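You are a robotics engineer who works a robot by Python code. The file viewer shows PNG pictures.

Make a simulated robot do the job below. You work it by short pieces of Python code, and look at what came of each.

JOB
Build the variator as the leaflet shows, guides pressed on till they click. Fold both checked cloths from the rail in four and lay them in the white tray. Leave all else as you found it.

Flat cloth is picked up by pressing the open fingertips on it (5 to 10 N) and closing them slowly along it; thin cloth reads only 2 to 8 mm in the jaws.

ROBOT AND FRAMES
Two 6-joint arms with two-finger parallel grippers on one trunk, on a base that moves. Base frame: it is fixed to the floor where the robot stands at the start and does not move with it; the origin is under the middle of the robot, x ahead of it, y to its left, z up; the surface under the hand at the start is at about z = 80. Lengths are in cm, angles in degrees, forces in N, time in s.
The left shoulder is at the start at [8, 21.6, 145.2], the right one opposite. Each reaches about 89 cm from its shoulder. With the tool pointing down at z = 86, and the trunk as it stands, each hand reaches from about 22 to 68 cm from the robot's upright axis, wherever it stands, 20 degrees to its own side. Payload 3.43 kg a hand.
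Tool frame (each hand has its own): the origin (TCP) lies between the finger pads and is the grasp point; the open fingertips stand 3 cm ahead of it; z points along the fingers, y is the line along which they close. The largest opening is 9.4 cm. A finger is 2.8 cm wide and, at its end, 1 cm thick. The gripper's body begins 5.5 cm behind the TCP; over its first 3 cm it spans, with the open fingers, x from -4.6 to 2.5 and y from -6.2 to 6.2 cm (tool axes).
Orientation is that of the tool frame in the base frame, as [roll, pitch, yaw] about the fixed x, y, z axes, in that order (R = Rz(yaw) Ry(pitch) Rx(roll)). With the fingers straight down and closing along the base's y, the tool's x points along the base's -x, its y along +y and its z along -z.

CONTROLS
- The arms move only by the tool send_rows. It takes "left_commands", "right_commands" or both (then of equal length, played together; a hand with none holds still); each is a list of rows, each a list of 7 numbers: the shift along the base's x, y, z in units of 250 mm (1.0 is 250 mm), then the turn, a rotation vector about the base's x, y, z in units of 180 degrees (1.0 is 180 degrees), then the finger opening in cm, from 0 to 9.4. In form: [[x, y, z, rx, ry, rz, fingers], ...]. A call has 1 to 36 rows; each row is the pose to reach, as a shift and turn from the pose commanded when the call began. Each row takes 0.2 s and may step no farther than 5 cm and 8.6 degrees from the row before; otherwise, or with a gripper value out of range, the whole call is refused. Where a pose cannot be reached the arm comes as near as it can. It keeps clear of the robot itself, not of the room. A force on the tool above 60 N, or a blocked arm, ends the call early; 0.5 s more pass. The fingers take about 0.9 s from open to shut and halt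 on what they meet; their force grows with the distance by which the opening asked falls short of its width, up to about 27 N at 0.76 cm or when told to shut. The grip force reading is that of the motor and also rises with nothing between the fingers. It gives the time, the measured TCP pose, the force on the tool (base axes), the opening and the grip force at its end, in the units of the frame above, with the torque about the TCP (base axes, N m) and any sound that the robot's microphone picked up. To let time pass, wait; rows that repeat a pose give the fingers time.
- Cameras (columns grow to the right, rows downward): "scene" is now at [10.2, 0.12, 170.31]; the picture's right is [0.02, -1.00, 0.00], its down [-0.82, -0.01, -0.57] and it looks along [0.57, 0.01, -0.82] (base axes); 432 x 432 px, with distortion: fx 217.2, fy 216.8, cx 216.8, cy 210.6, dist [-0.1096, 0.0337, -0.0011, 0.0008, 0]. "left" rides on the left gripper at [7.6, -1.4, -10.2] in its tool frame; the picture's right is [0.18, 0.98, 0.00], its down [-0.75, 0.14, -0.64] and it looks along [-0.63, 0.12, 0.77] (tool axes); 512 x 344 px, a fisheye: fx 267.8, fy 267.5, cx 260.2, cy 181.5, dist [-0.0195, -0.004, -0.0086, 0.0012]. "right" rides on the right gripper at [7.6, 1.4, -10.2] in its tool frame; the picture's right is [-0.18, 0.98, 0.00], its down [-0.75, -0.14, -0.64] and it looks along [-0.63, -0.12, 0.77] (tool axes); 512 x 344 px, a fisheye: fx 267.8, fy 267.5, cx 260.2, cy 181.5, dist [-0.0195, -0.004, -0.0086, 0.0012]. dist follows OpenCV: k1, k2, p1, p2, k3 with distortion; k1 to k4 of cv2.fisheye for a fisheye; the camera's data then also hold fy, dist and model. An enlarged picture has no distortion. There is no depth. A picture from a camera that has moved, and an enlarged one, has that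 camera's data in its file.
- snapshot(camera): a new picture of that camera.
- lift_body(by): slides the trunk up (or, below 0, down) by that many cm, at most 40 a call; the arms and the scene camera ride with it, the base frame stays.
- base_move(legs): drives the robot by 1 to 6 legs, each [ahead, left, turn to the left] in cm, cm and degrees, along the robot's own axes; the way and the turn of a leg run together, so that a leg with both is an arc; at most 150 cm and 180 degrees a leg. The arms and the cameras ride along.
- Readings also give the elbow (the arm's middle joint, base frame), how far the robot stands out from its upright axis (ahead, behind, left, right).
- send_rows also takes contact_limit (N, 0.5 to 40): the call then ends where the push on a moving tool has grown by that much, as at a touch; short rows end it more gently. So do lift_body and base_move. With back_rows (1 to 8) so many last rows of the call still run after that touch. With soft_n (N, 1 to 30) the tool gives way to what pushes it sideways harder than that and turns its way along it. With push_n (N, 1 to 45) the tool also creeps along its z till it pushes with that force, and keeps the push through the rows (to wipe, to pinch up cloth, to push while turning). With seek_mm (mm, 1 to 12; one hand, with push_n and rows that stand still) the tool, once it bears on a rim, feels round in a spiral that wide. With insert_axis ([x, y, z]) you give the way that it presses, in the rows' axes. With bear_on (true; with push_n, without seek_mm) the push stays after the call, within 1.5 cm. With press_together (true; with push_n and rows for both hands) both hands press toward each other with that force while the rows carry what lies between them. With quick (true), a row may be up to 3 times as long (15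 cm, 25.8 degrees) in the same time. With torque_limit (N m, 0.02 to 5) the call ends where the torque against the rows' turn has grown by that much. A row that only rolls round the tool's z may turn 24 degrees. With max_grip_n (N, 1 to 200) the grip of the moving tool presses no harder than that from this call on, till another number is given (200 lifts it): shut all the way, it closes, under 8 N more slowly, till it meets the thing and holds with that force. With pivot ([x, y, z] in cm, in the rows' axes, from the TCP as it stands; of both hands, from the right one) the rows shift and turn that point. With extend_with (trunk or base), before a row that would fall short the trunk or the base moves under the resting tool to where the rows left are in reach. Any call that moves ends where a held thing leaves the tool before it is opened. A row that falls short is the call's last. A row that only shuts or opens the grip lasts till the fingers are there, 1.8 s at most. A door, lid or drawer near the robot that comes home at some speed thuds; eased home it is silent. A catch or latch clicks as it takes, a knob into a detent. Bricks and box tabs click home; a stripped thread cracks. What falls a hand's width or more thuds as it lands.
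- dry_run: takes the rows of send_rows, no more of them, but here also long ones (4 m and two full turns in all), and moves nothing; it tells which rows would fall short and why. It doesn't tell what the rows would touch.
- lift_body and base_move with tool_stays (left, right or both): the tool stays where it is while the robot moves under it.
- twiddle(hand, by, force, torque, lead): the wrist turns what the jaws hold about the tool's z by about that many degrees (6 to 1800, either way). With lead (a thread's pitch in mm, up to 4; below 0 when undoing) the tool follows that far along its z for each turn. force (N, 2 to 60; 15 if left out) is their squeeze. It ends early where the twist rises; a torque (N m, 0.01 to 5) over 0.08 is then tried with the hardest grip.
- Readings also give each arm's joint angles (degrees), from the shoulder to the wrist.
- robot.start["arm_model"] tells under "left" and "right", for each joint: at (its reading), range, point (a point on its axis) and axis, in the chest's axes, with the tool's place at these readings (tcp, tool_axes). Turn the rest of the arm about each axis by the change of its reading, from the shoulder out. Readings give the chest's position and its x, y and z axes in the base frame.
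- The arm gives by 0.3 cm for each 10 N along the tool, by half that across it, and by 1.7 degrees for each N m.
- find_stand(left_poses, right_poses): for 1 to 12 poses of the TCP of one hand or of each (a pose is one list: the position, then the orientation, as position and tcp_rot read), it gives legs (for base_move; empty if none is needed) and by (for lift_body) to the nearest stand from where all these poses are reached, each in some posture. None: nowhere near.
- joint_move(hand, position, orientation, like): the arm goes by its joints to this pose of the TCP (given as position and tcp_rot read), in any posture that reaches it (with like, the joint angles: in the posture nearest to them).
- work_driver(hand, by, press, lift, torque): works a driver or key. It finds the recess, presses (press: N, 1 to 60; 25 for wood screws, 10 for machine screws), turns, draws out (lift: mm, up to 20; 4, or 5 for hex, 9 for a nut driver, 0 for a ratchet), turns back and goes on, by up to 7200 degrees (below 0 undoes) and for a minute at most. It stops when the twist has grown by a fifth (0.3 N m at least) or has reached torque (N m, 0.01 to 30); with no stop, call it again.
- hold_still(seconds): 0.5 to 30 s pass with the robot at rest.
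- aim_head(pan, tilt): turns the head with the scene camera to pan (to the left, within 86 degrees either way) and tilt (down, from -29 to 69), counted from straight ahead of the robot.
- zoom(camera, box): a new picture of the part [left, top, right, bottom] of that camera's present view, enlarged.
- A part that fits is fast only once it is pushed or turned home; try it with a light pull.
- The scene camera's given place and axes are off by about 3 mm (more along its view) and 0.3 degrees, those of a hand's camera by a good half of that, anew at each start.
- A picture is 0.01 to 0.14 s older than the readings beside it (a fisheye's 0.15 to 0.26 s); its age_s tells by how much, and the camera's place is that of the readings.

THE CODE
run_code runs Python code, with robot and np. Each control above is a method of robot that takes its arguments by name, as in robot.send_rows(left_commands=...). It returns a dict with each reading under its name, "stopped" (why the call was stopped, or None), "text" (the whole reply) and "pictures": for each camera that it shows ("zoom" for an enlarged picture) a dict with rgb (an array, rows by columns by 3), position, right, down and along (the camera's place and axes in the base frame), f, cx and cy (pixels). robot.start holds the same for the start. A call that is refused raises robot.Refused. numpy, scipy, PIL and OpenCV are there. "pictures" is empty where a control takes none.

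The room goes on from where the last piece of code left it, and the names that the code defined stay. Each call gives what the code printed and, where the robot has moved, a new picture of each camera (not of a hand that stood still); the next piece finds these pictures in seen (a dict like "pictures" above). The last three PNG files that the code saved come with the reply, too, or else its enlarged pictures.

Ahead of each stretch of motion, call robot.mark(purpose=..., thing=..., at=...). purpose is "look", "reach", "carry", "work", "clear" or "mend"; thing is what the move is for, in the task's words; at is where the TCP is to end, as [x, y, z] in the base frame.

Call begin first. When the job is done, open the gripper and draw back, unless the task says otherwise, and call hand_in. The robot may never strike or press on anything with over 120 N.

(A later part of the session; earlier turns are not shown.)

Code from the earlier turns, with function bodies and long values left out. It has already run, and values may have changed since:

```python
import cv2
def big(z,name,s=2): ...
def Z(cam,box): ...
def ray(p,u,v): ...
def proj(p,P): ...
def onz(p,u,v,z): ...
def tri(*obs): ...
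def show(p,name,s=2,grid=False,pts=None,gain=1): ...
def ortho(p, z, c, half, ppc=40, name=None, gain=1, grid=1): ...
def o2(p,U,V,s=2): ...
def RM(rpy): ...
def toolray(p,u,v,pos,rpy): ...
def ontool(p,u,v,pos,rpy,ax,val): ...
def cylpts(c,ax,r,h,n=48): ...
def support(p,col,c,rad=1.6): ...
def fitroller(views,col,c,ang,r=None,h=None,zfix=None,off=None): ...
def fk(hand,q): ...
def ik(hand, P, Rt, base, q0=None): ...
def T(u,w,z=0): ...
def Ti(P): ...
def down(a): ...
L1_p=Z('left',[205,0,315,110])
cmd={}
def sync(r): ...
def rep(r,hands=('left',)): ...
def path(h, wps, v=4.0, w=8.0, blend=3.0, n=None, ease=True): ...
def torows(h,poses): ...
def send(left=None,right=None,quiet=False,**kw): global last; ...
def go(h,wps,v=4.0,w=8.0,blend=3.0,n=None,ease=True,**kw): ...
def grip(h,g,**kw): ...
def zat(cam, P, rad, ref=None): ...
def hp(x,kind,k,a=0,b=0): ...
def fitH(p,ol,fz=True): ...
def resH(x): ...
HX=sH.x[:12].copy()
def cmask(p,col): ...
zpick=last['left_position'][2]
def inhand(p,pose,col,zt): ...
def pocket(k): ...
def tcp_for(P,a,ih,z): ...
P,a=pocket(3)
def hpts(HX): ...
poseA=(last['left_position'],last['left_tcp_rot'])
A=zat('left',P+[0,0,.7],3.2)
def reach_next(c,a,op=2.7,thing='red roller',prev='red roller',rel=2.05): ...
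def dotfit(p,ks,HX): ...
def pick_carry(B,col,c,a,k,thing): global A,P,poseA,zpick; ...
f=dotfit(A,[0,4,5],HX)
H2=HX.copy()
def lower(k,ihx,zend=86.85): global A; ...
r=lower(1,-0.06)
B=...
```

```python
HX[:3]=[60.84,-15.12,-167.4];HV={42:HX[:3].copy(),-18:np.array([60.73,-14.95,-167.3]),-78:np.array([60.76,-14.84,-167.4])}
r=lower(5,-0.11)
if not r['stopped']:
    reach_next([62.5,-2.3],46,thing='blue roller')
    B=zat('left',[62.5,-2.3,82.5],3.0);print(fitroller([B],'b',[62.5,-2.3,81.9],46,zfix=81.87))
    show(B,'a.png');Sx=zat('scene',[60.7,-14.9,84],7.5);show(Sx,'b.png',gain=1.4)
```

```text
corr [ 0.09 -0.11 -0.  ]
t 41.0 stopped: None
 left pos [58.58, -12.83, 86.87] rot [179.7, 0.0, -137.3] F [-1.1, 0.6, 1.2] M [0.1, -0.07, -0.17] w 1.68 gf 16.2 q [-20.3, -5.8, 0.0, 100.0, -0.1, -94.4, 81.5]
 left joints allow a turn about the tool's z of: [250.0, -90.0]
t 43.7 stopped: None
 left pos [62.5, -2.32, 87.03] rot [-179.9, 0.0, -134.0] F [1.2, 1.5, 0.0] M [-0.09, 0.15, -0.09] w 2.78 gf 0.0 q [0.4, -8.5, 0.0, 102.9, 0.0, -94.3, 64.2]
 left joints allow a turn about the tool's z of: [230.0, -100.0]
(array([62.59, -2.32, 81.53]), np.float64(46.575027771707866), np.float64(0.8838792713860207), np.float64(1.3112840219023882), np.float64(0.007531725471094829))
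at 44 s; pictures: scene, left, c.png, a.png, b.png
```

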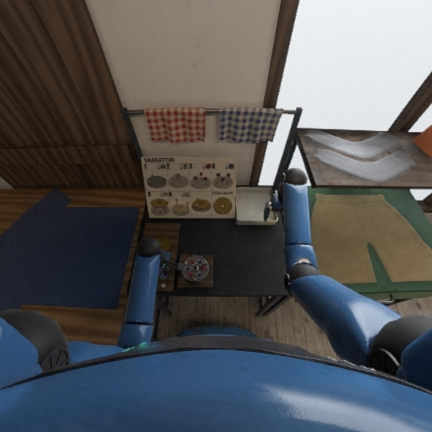

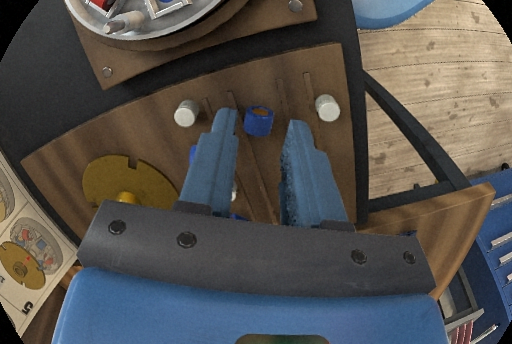

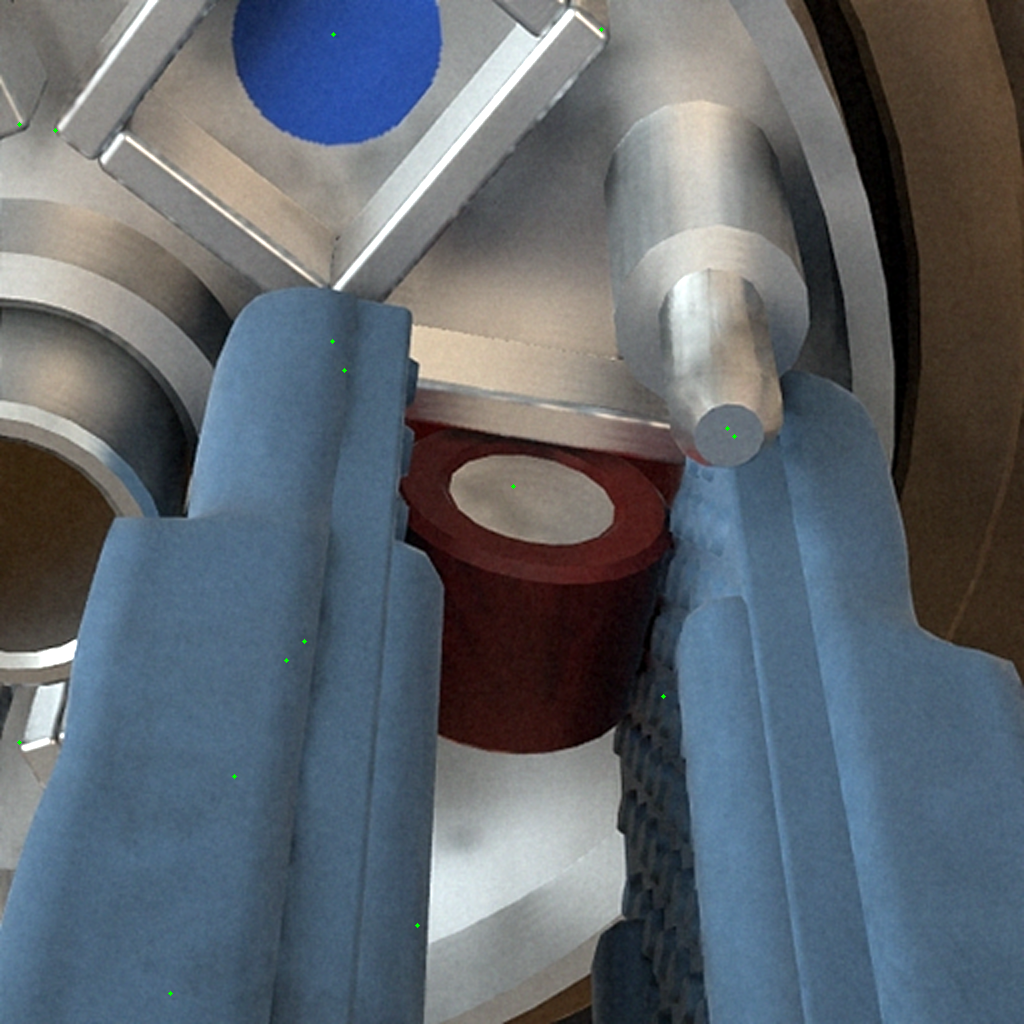

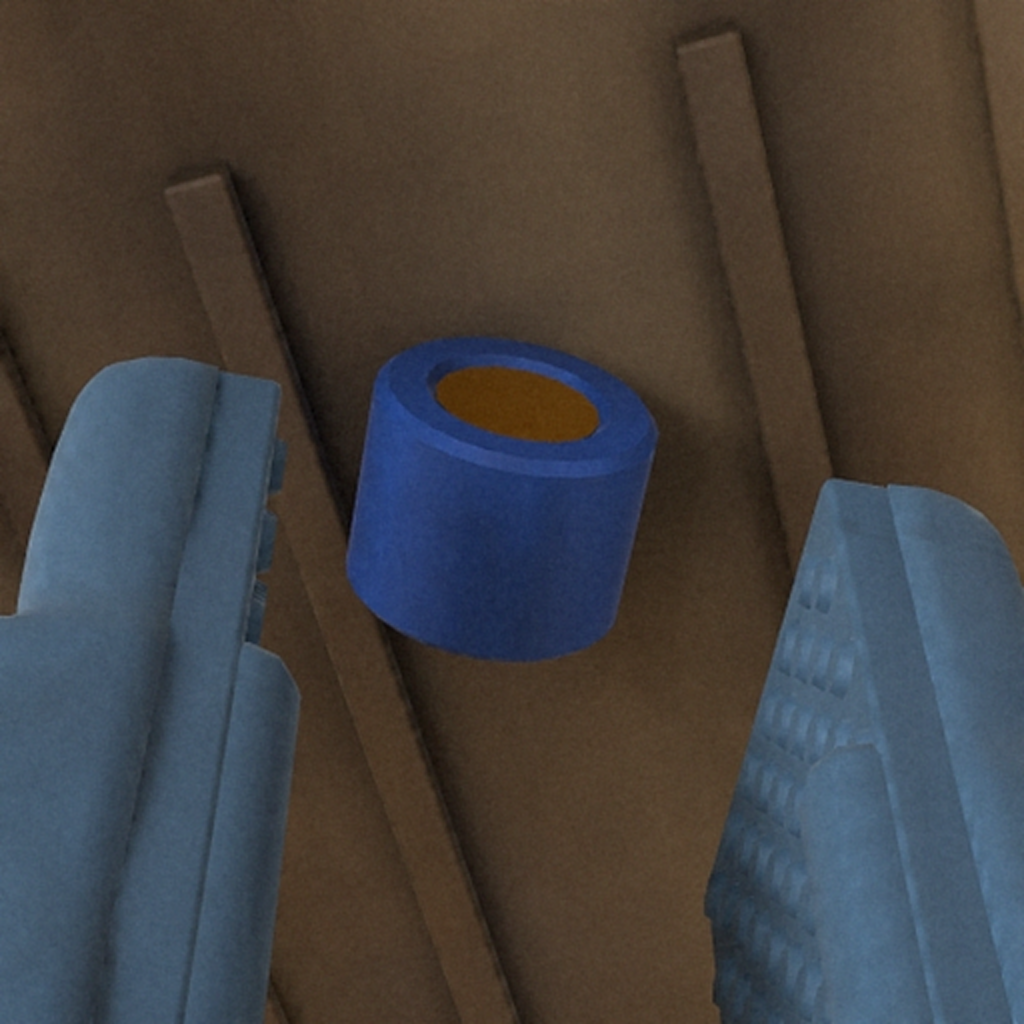

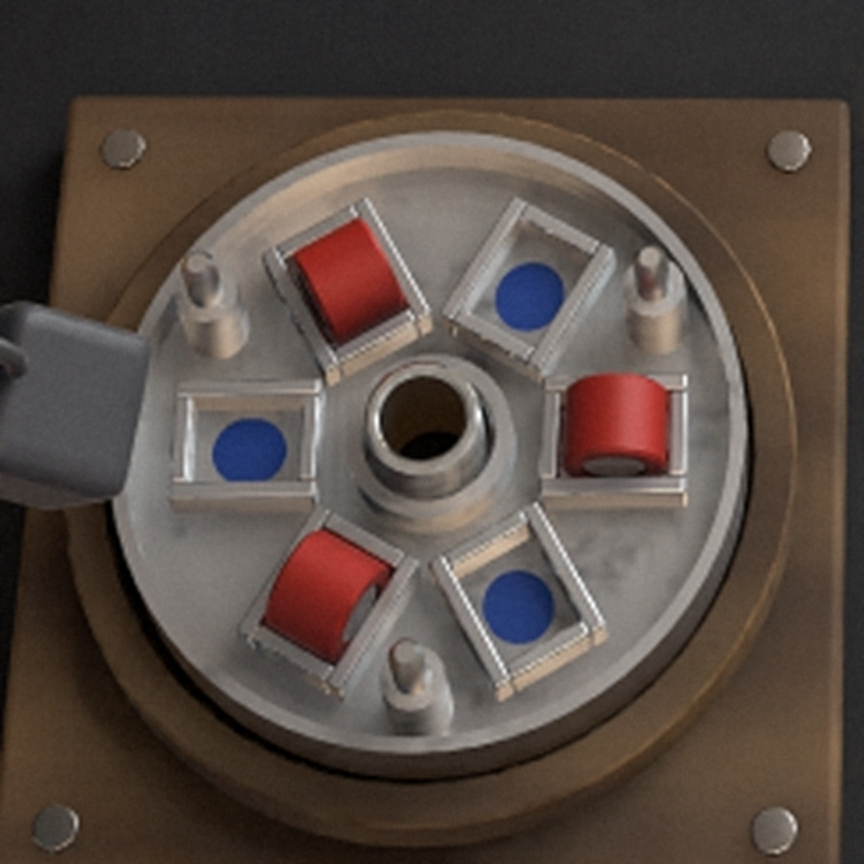

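```python
def cmask(p,col):
    im=cv2.resize(p['rgb'],None,fx=2,fy=2,interpolation=cv2.INTER_CUBIC).astype(float)+1
    im=cv2.GaussianBlur(im,(0,0),1.2)
    r,g,b=im[...,0],im[...,1],im[...,2]
    if col=='r': m=((r-g)>0.42*r)&(r>30)&((g-b)<0.11*r)
    elif col=='b': m=(b>1.35*r)&((b-g)>1.5*(g-r))&(b>1.3*g)&(b>20)
    elif col=='w': m=(b>0.7*r)&(r>75)&(r>b)
    return m.astype(np.uint8)
print(fitroller([B],'b',[62.5,-2.3,81.9],46,zfix=81.87))
pick_carry(B,'b',[62.59,-2.32],46.5,2,'blue roller')
show(A,'a.png',pts=hpts(HX),gain=1.2)
try: print(dotfit(A,[0,4],HX))
except Exception as e: print(e)
```

```text
(array([62.59, -2.32, 82.13]), np.float64(46.572441246131916), np.float64(0.8839121107967391), np.float64(1.3110126617158386), np.float64(0.007512231085951437))
t 45.7 stopped: None
 left pos [62.48, -2.28, 84.46] rot [180.0, 0.0, -133.4] F [-1.8, 2.1, -0.2] M [-0.21, -0.37, -0.08] w 1.7 gf 15.9 q [0.4, -8.2, 0.0, 98.0, 0.0, -89.7, 64.7]
 left joints allow a turn about the tool's z of: [230.0, -100.0]
in hand [-0.02 -0.02] 0.004299396292805559
t 48.2 stopped: None
 left pos [63.01, -17.56, 88.6] rot [179.8, 0.2, -137.3] F [-0.7, 0.6, 0.6] M [0.06, -0.18, -0.05] w 1.7 gf 15.4 q [-21.7, 4.2, 0.0, 92.1, -0.2, -96.4, 83.0]
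 left joints allow a turn about the tool's z of: [250.0, -90.0]
(array([  60.86,  -15.12, -167.4 ,    0.63]), [0], np.float64(0.011709575060933397))
at 48 s; pictures: scene, left, a.png
```

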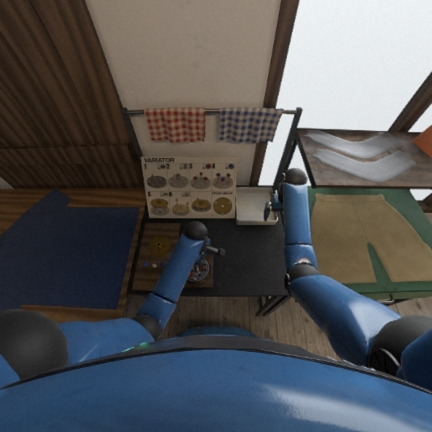

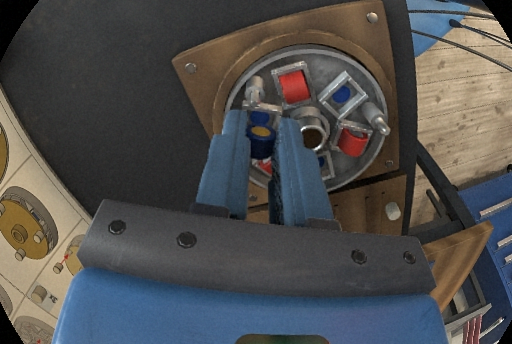

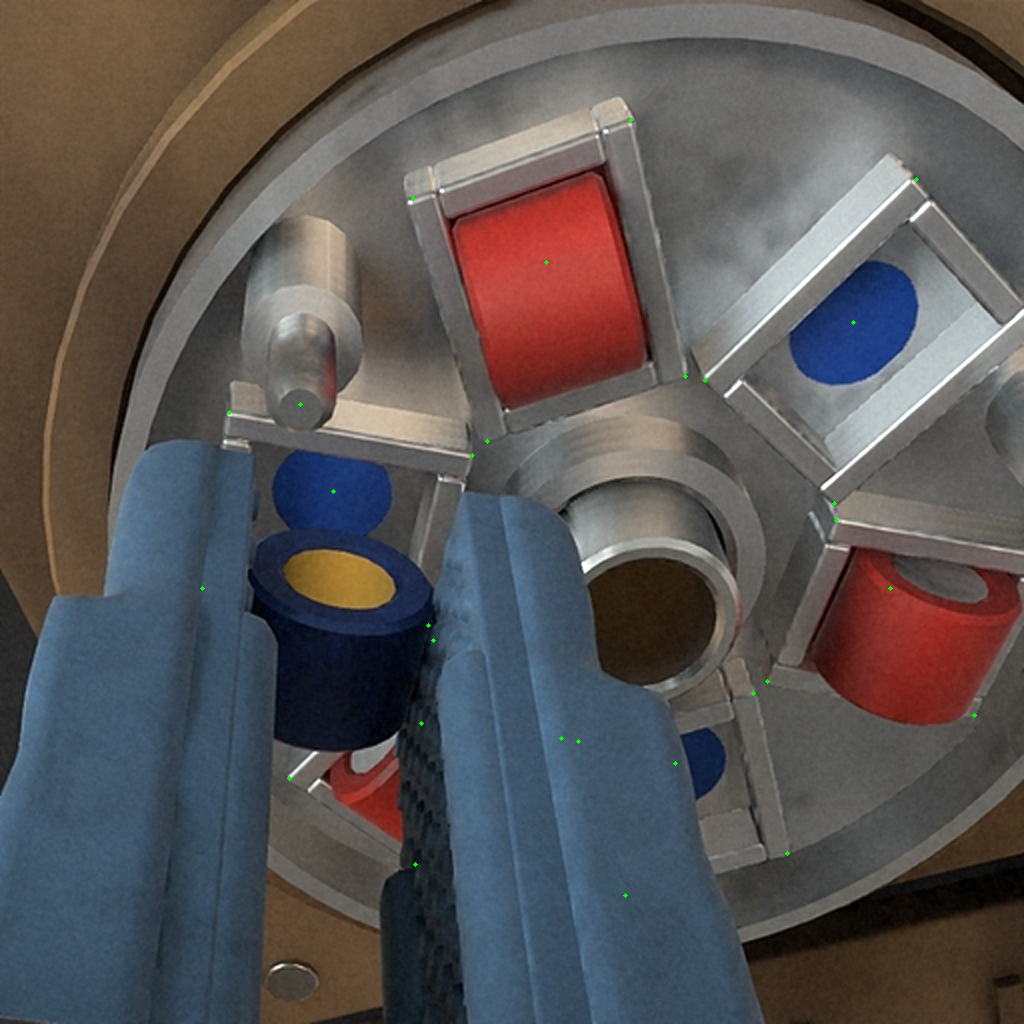

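```python
HX[:3]=[60.85,-15.12,-167.4]
r=lower(2,-0.03)
if not r['stopped']:
    reach_next([67.47,-2.02],-35,op=2.3,thing='blue roller',prev='blue roller')
    B=zat('left',[67.47,-2.02,82.5],3.0);print(fitroller([B],'b',[67.47,-2.02,81.9],-35,zfix=81.87))
    B2=zat('left',[67.47,-2.02,82.5],5.5);show(B2,'a.png');Sx=zat('scene',[60.7,-14.9,84],7.5);show(Sx,'b.png',gain=1.4)
```

```text
corr [-0.04  0.08 -0.  ]
t 49.4 stopped: None
 left pos [62.95, -17.45, 86.88] rot [179.8, 0.2, -137.3] F [-1.6, 1.5, 4.8] M [0.01, -0.25, 0.0] w 1.7 gf 16.4 q [-21.6, 4.1, 0.0, 89.1, -0.2, -93.3, 83.0]
 left joints allow a turn about the tool's z of: [250.0, -90.0]
t 53.5 stopped: None
 left pos [67.49, -2.06, 87.0] rot [-179.9, 0.1, 145.3] F [-2.0, 0.9, 0.9] M [-0.07, -0.38, -0.08] w 2.4 gf 0.2 q [3.4, -1.1, 0.0, 95.3, 0.1, -94.1, -19.5]
 left joints allow a turn about the tool's z of: [150.0, -190.0]
(array([67.48, -1.88, 81.79]), np.float64(-34.91557259014025), np.float64(0.8674992184290388), np.float64(1.351425021556801), np.float64(0.012474843623852955))
at 53 s; pictures: scene, left, c.png, a.png, b.png
```

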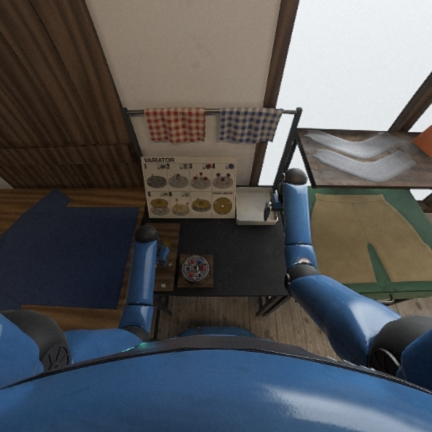

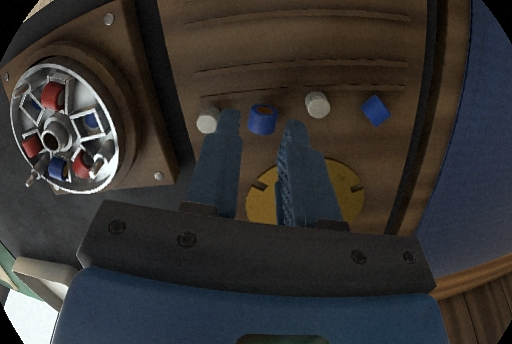

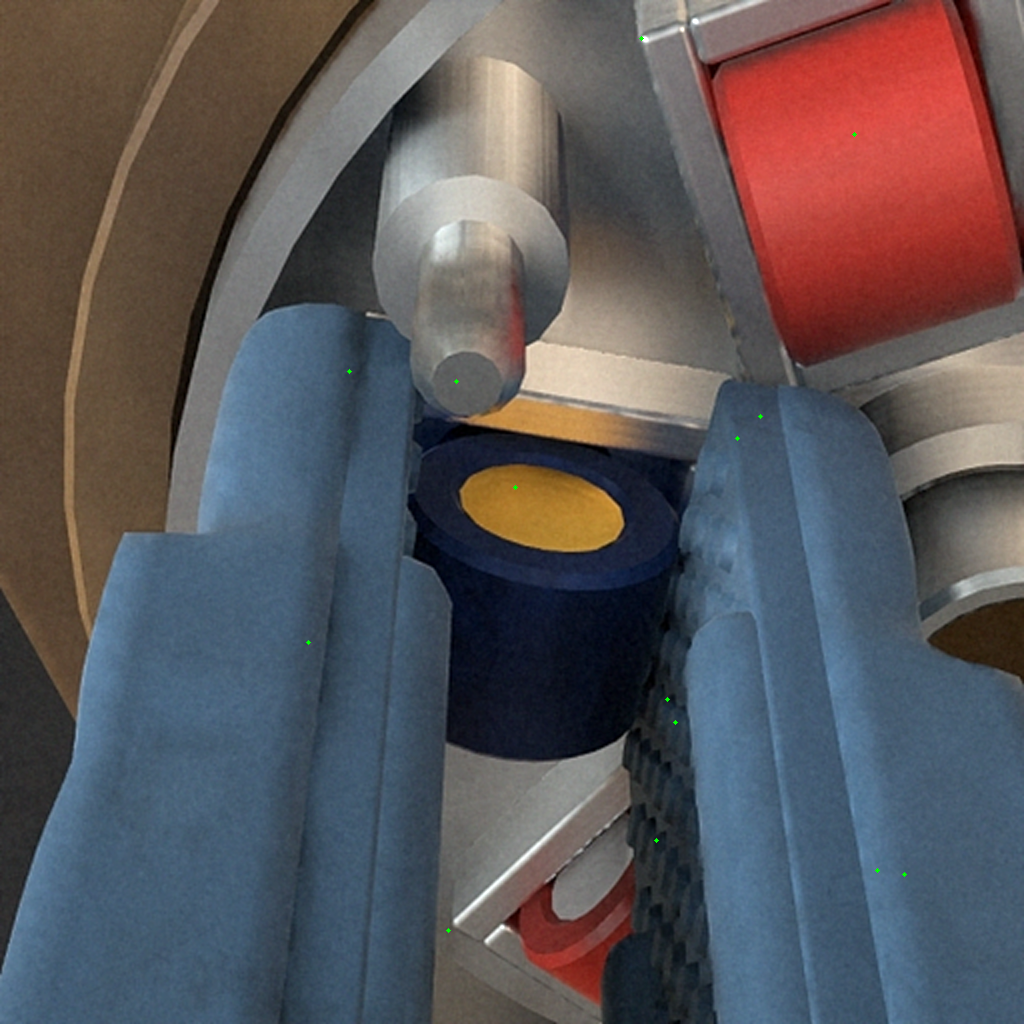

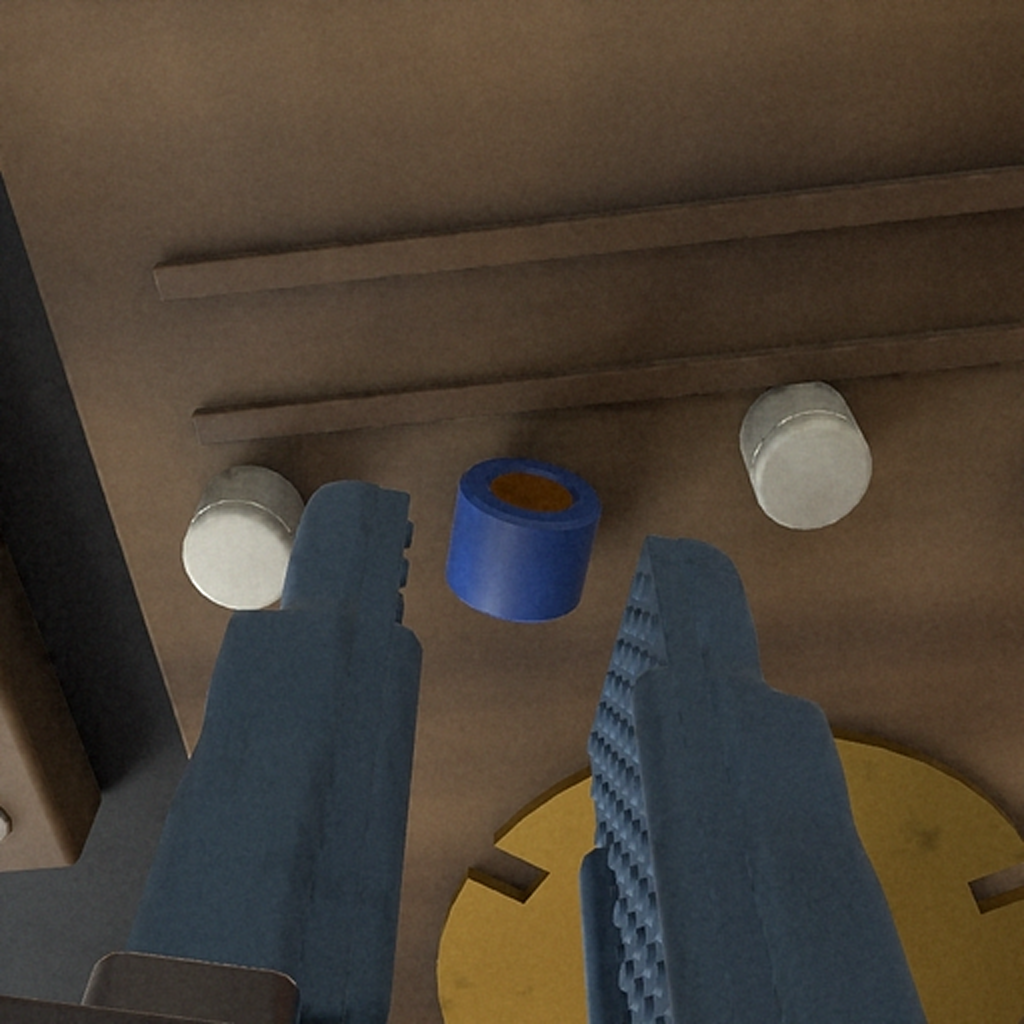

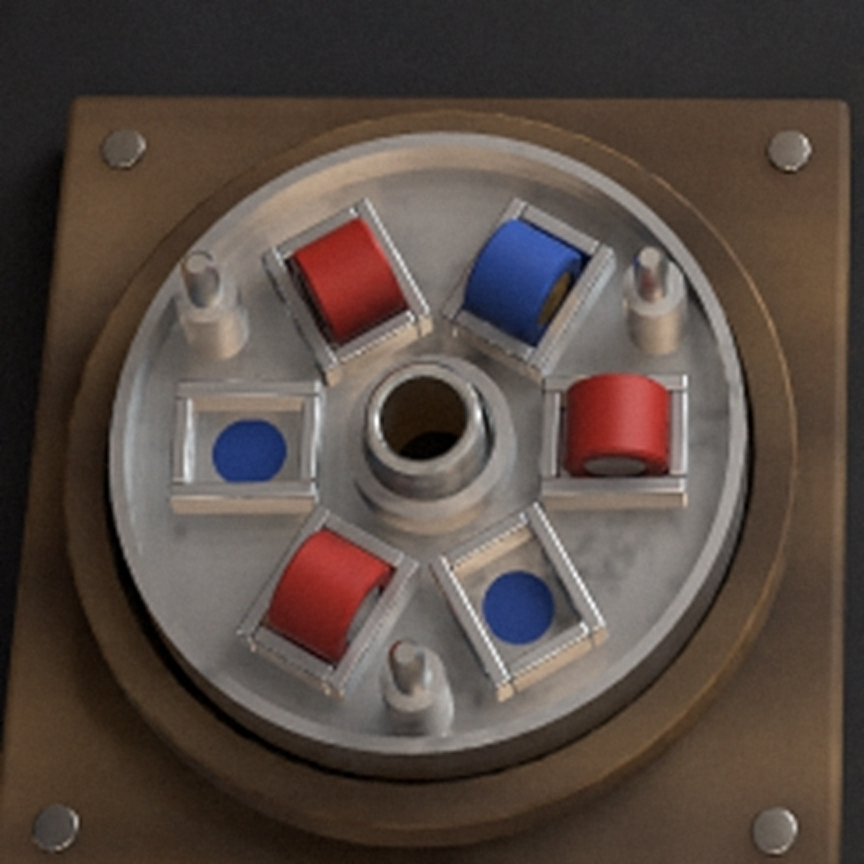

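```python
Bg=B2
print(onz(*o2(Bg,240,560),82.3),onz(*o2(Bg,812,479),82.3))
HX[:3]=HV[-18]
pick_carry(B,'b',[67.48,-1.88],-35,4,'blue roller')
show(A,'a.png',pts=hpts(HX),gain=1.2)
try: print(dotfit(A,[0],HX))
except Exception as e: print(e)
```

```text
[66.1  -5.11 82.3 ] [67.98  1.69 82.3 ]
t 56.8 stopped: None
 left pos [67.44, -1.76, 84.45] rot [180.0, 0.1, 145.3] F [-1.3, 0.4, 1.9] M [-0.06, -0.27, -0.12] w 1.66 gf 14.9 q [3.8, -1.0, 0.0, 90.6, 0.1, -89.5, -19.9]
 left joints allow a turn about the tool's z of: [150.0, -190.0]
in hand [-0.13 -0.1 ] 0.005667959753268509
t 59.0 stopped: None
 left pos [61.58, -11.87, 88.6] rot [-180.0, 0.0, 162.7] F [0.6, -0.6, 1.0] M [0.15, 0.02, -0.12] w 1.66 gf 15.5 q [-15.8, -3.1, 0.0, 100.3, 0.0, -97.2, 17.1]
 left joints allow a turn about the tool's z of: [190.0, -150.0]
(array([  60.7 ,  -14.98, -167.3 ,    0.62]), [0], np.float64(0.011359060935239973))
at 59 s; pictures: scene, left, a.png
```

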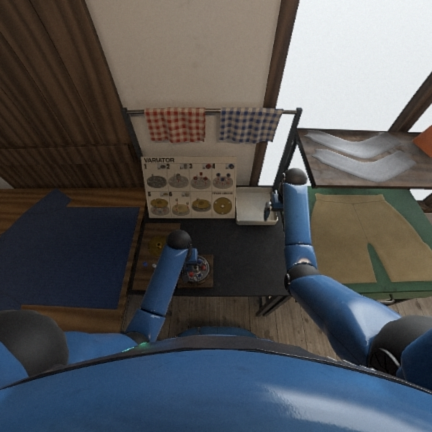

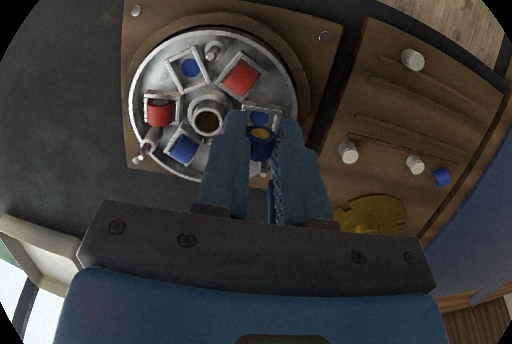

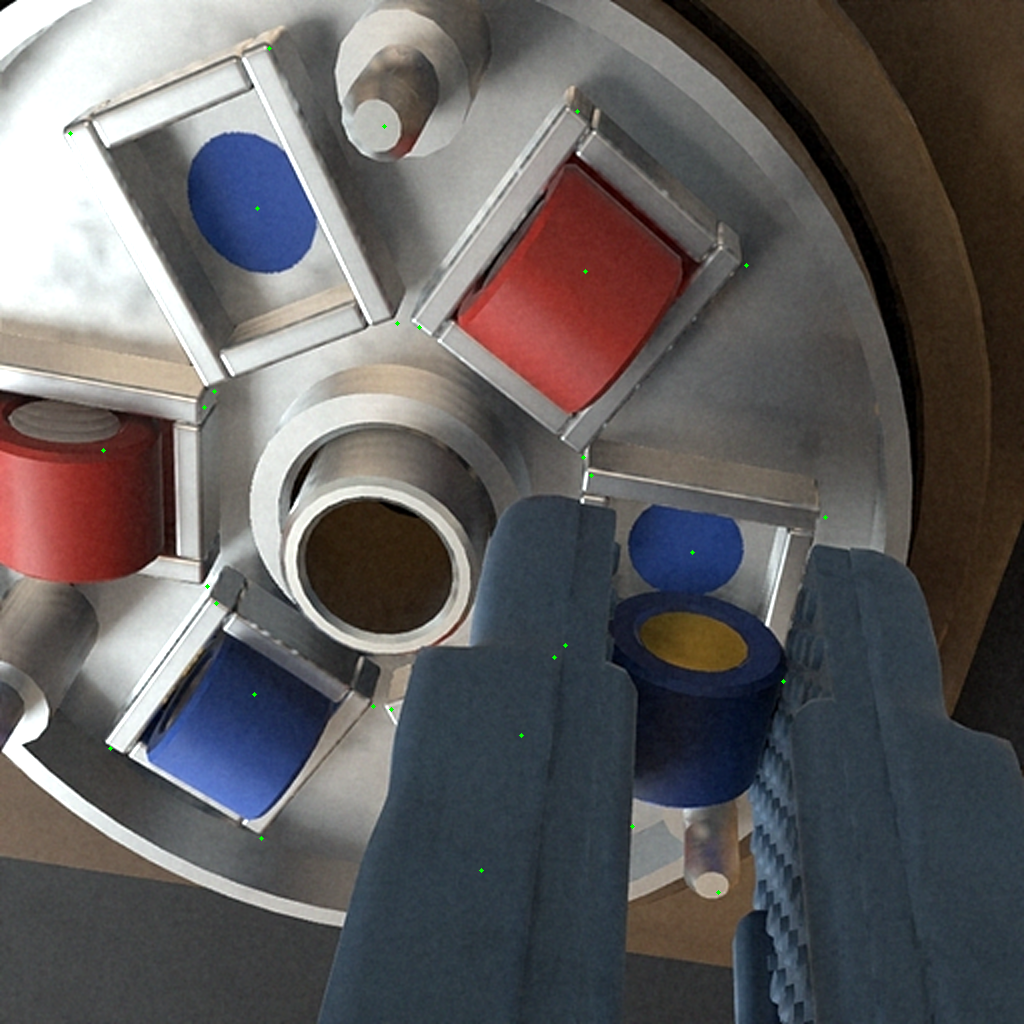

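```python
HX[:3]=[60.68,-14.98,-167.3]
r=lower(4,-0.13,86.92)
if not r['stopped']:
    reach_next([69.67,5.35],-68,op=2.6,thing='blue roller',prev='blue roller')
    B=zat('left',[69.67,5.35,82.5],3.0);print(fitroller([B],'b',[69.67,5.35,81.9],-68,zfix=81.87))
    show(B,'a.png');Sx=zat('scene',[60.7,-14.9,84],7.5);show(Sx,'b.png',gain=1.4)
```

```text
corr [-0.05  0.05 -0.  ]
t 60.2 stopped: None
 left pos [61.52, -11.79, 86.9] rot [-180.0, 0.0, 162.7] F [0.3, 1.6, 1.2] M [-0.1, -0.03, -0.06] w 1.66 gf 16.0 q [-15.7, -3.2, 0.0, 97.4, 0.0, -94.1, 17.0]
 left joints allow a turn about the tool's z of: [190.0, -150.0]
t 63.6 stopped: None
 left pos [69.7, 5.34, 87.06] rot [179.9, 0.0, 112.0] F [-0.1, 2.5, 1.0] M [-0.22, -0.17, -0.16] w 2.46 gf 0.2 q [15.8, 0.5, 0.0, 93.6, 0.0, -94.0, -65.1]
 left joints allow a turn about the tool's z of: [100.0, -230.0]
(array([69.74,  5.53, 83.01]), np.float64(-66.33911892872962), np.float64(0.862754028452406), np.float64(1.3465463596203844), np.float64(0.01164630107923321))
at 64 s; pictures: scene, left, c.png, a.png, b.png
```

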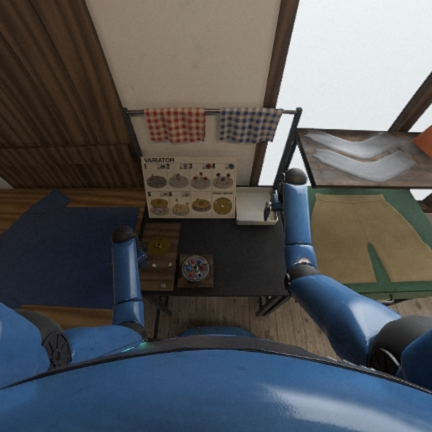

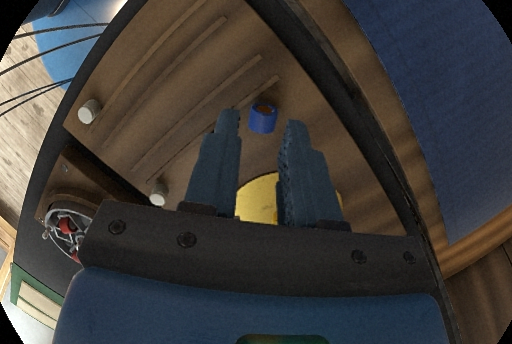

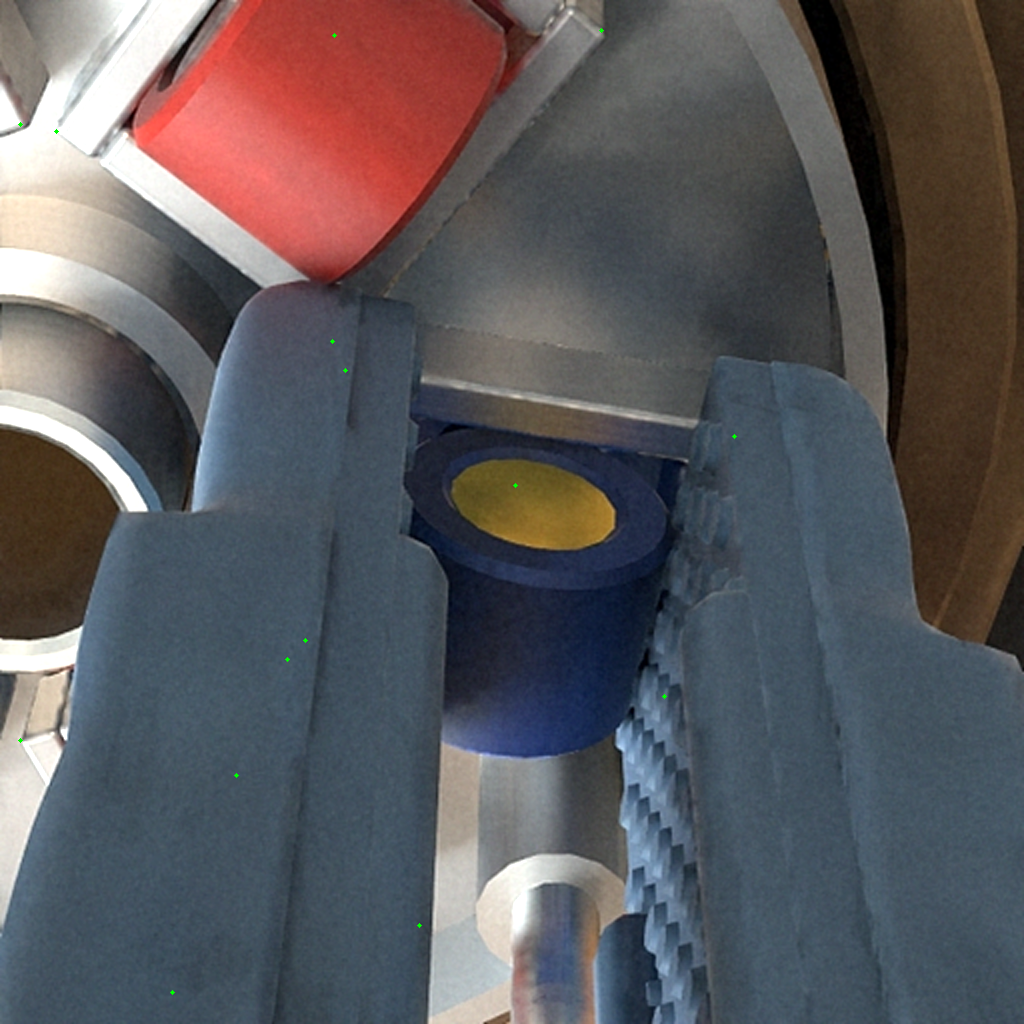

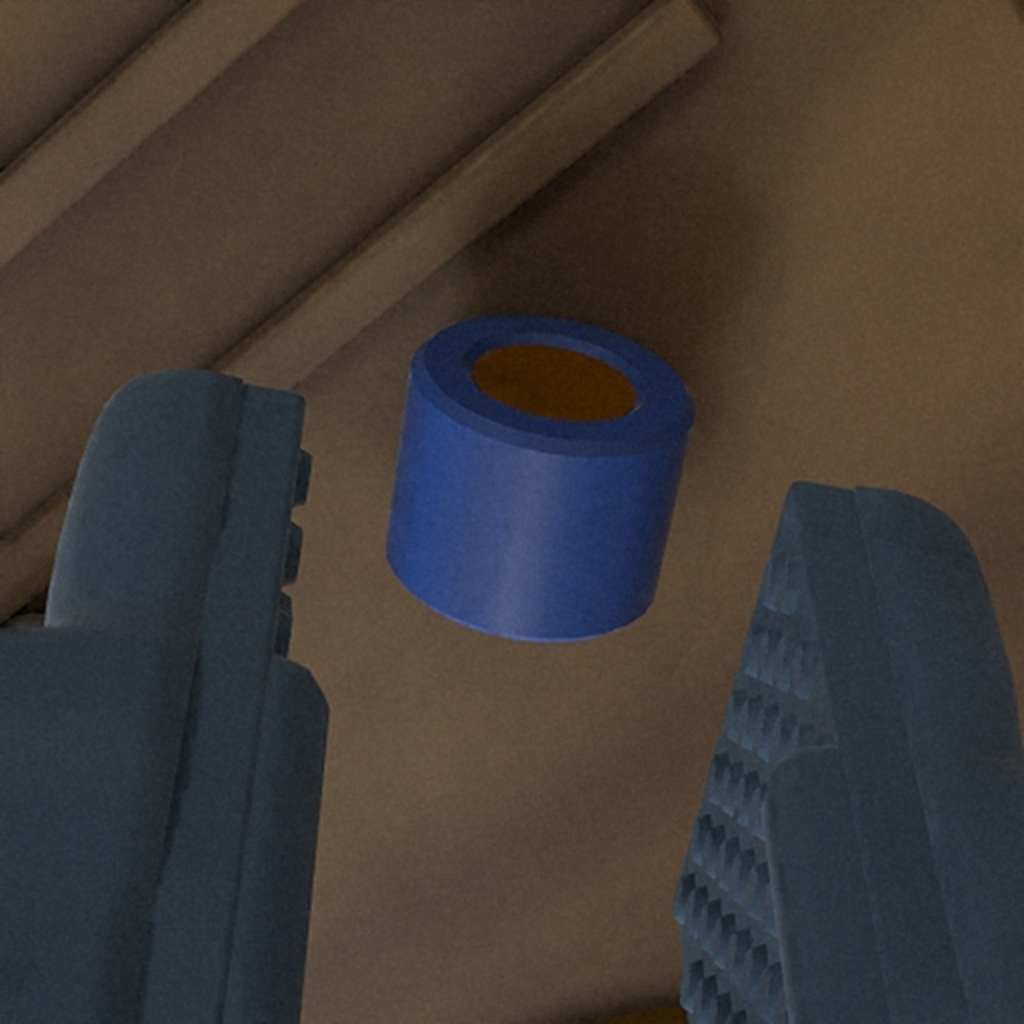

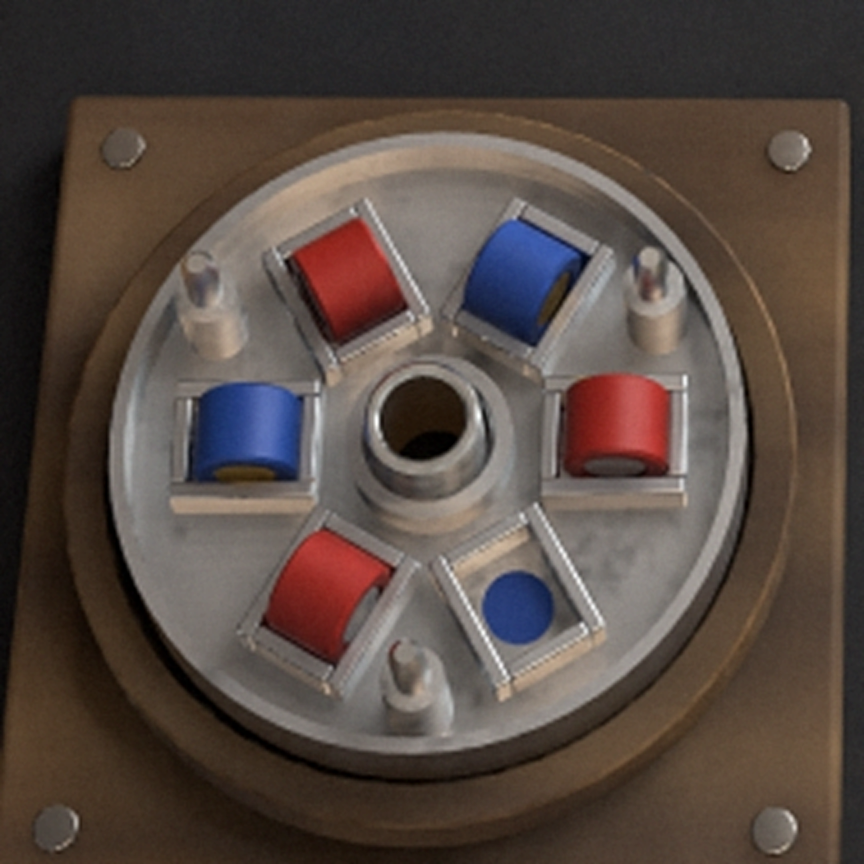

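```python
HX[:3]=HV[-78]
pick_carry(B,'b',[69.74,5.53],-66.5,0,'blue roller')
show(A,'a.png',pts=hpts(HX),gain=1.2)
```

```text
t 65.4 stopped: None
 left pos [69.75, 5.58, 84.53] rot [-180.0, 0.0, 113.9] F [-0.4, 1.8, -0.1] M [-0.05, -0.22, -0.07] w 1.7 gf 15.8 q [16.1, 0.9, 0.0, 88.5, 0.0, -89.5, -63.6]
 left joints allow a turn about the tool's z of: [100.0, -230.0]
in hand [-0.17 -0.09] 0.004926781283049913
t 68.2 stopped: None
 left pos [57.59, -15.39, 88.63] rot [179.9, 0.4, 102.6] F [-1.4, -0.3, 0.9] M [0.14, -0.21, -0.12] w 1.7 gf 16.1 q [-24.7, -4.7, 0.0, 102.0, 0.1, -96.9, -34.0]
 left joints allow a turn about the tool's z of: [130.0, -200.0]
at 68 s; pictures: scene, left, a.png
```

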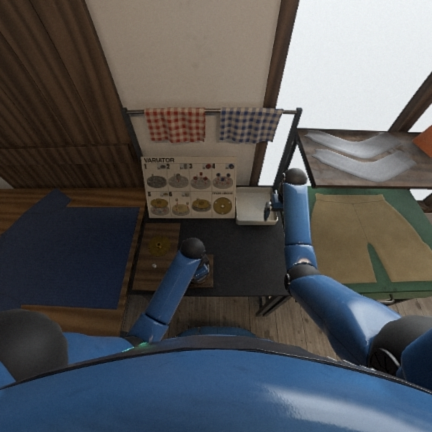

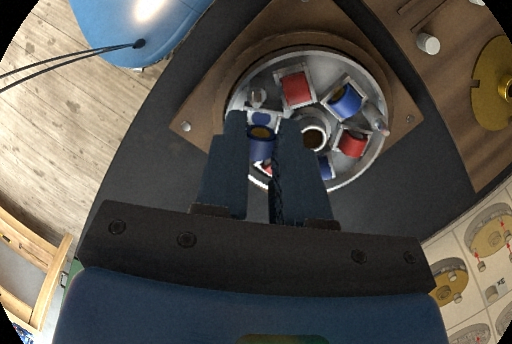

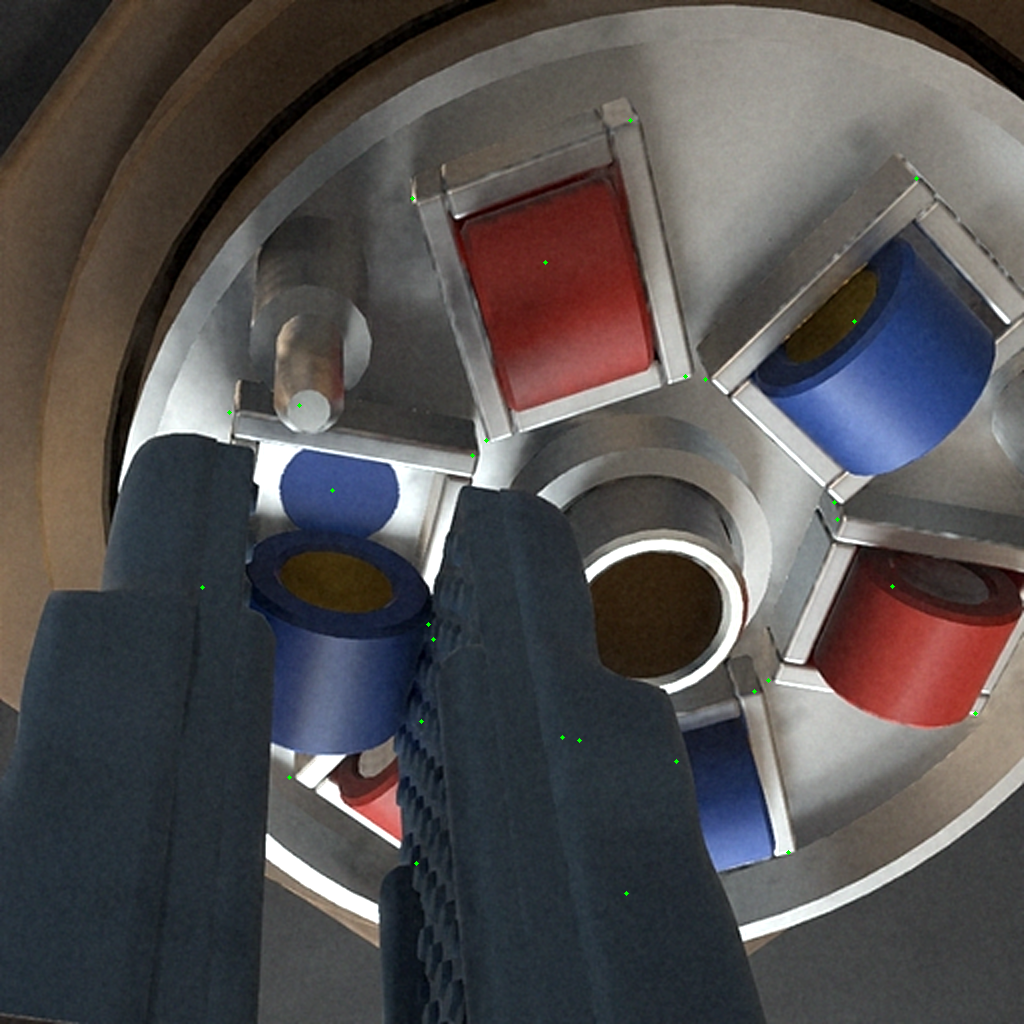

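```python
HX[:3]=[60.82,-14.83,-167.4];HV[-78]=HX[:3].copy()
r=lower(0,-0.17,86.95)
ortho(L1_p,81.3,[76.6,-1.8],6.5,70,'a.png',1.2);
```

```text
corr [ 0.09  0.05 -0.  ]
t 69.5 stopped: stopped in row 4 (left hand): the force on the tool changed by as much as was asked; the commanded pose now lies on the row's line, as far along as the tool got
 left pos [57.69, -15.33, 87.72] rot [179.9, 0.4, 102.6] F [-0.6, 0.3, -0.1] M [-0.02, -0.07, -0.15] w 1.7 gf 15.5 q [-24.6, -4.8, 0.0, 100.5, 0.1, -95.3, -34.2]
 left joints allow a turn about the tool's z of: [130.0, -200.0]
 stopped in row 4 (left hand): the force on the tool changed by as much as was asked; the commanded pose now lies on the row's line, as far along as the tool got
at 70 s; pictures: scene, left, c.png, a.png
```

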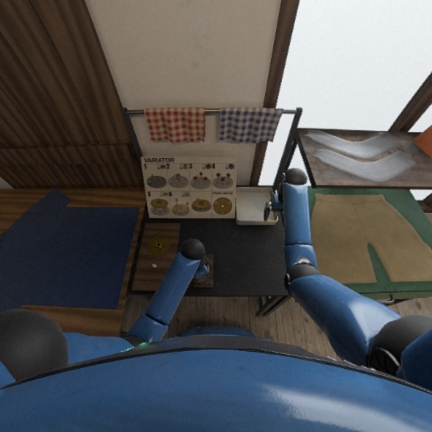

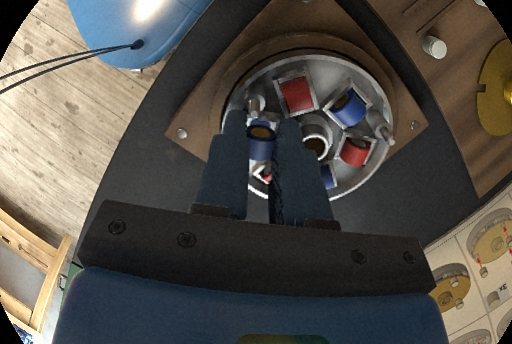

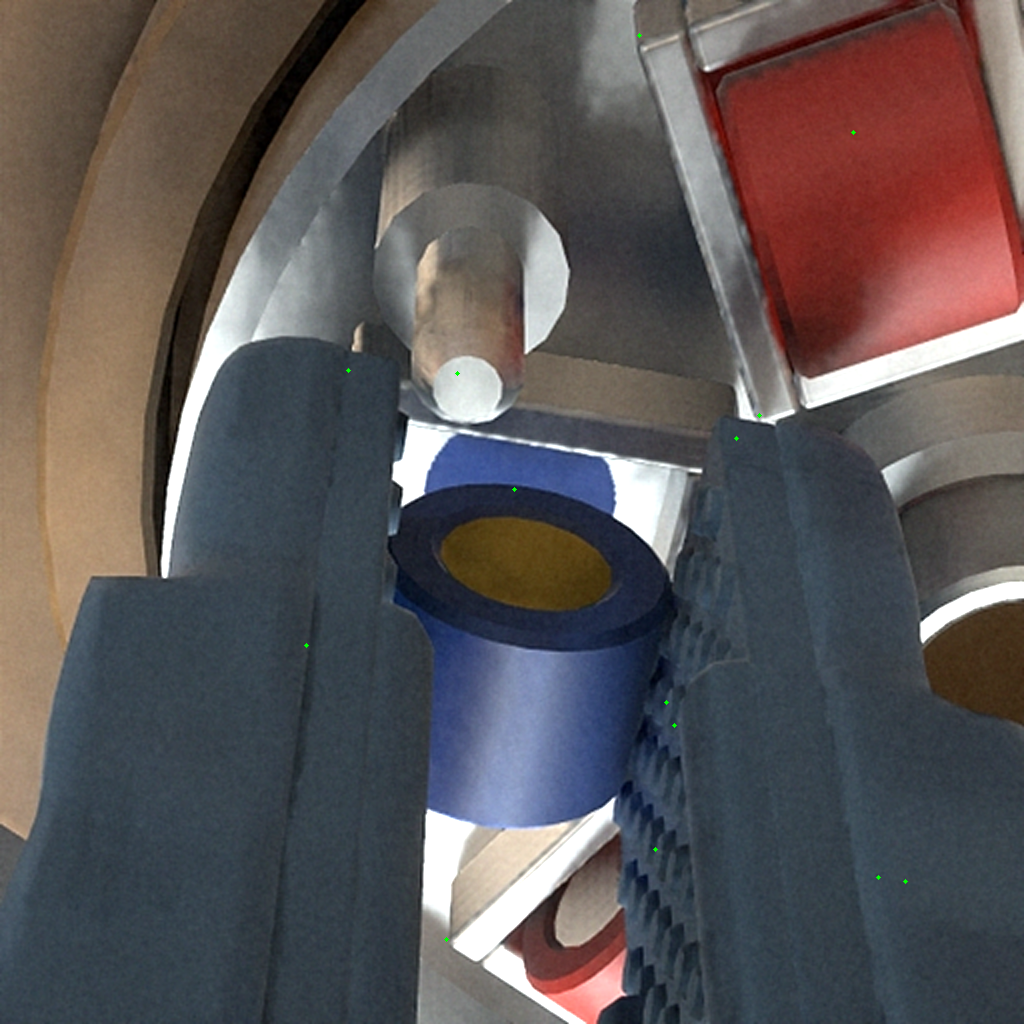

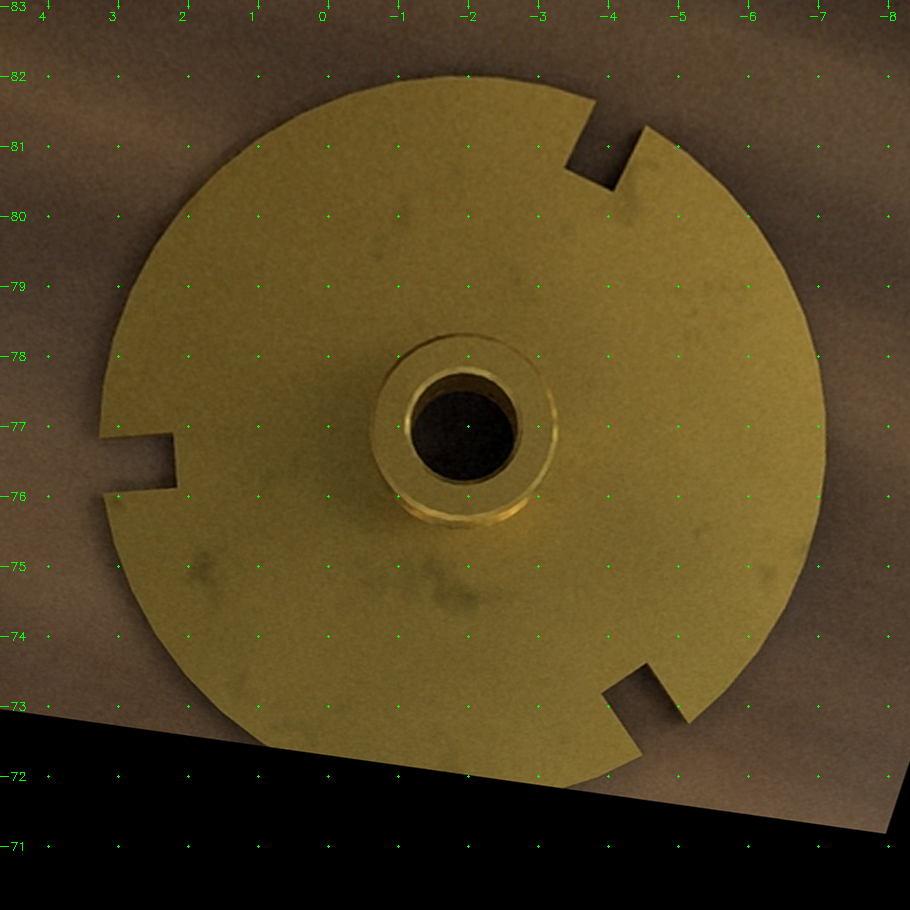

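```python
c=cmd['left']['p']+down(-77.4)@[-0.04,0,0]
r=go('left',[([c[0],c[1],86.95],down(-77.4),None)],v=0.3,contact_limit=7)
A=zat('left',P+[0,0,.7],3.2); show(A,'c.png',pts=hpts(HX),gain=1.3)
```

```text
t 70.7 stopped: None
 left pos [57.7, -15.38, 86.93] rot [-179.9, -0.3, 102.6] F [0.8, -0.1, -0.5] M [0.06, -0.01, -0.13] w 1.7 gf 16.1 q [-24.7, -4.2, 0.0, 98.4, -0.1, -94.5, -34.0]
 left joints allow a turn about the tool's z of: [130.0, -200.0]
at 71 s; pictures: scene, left, c.png
```

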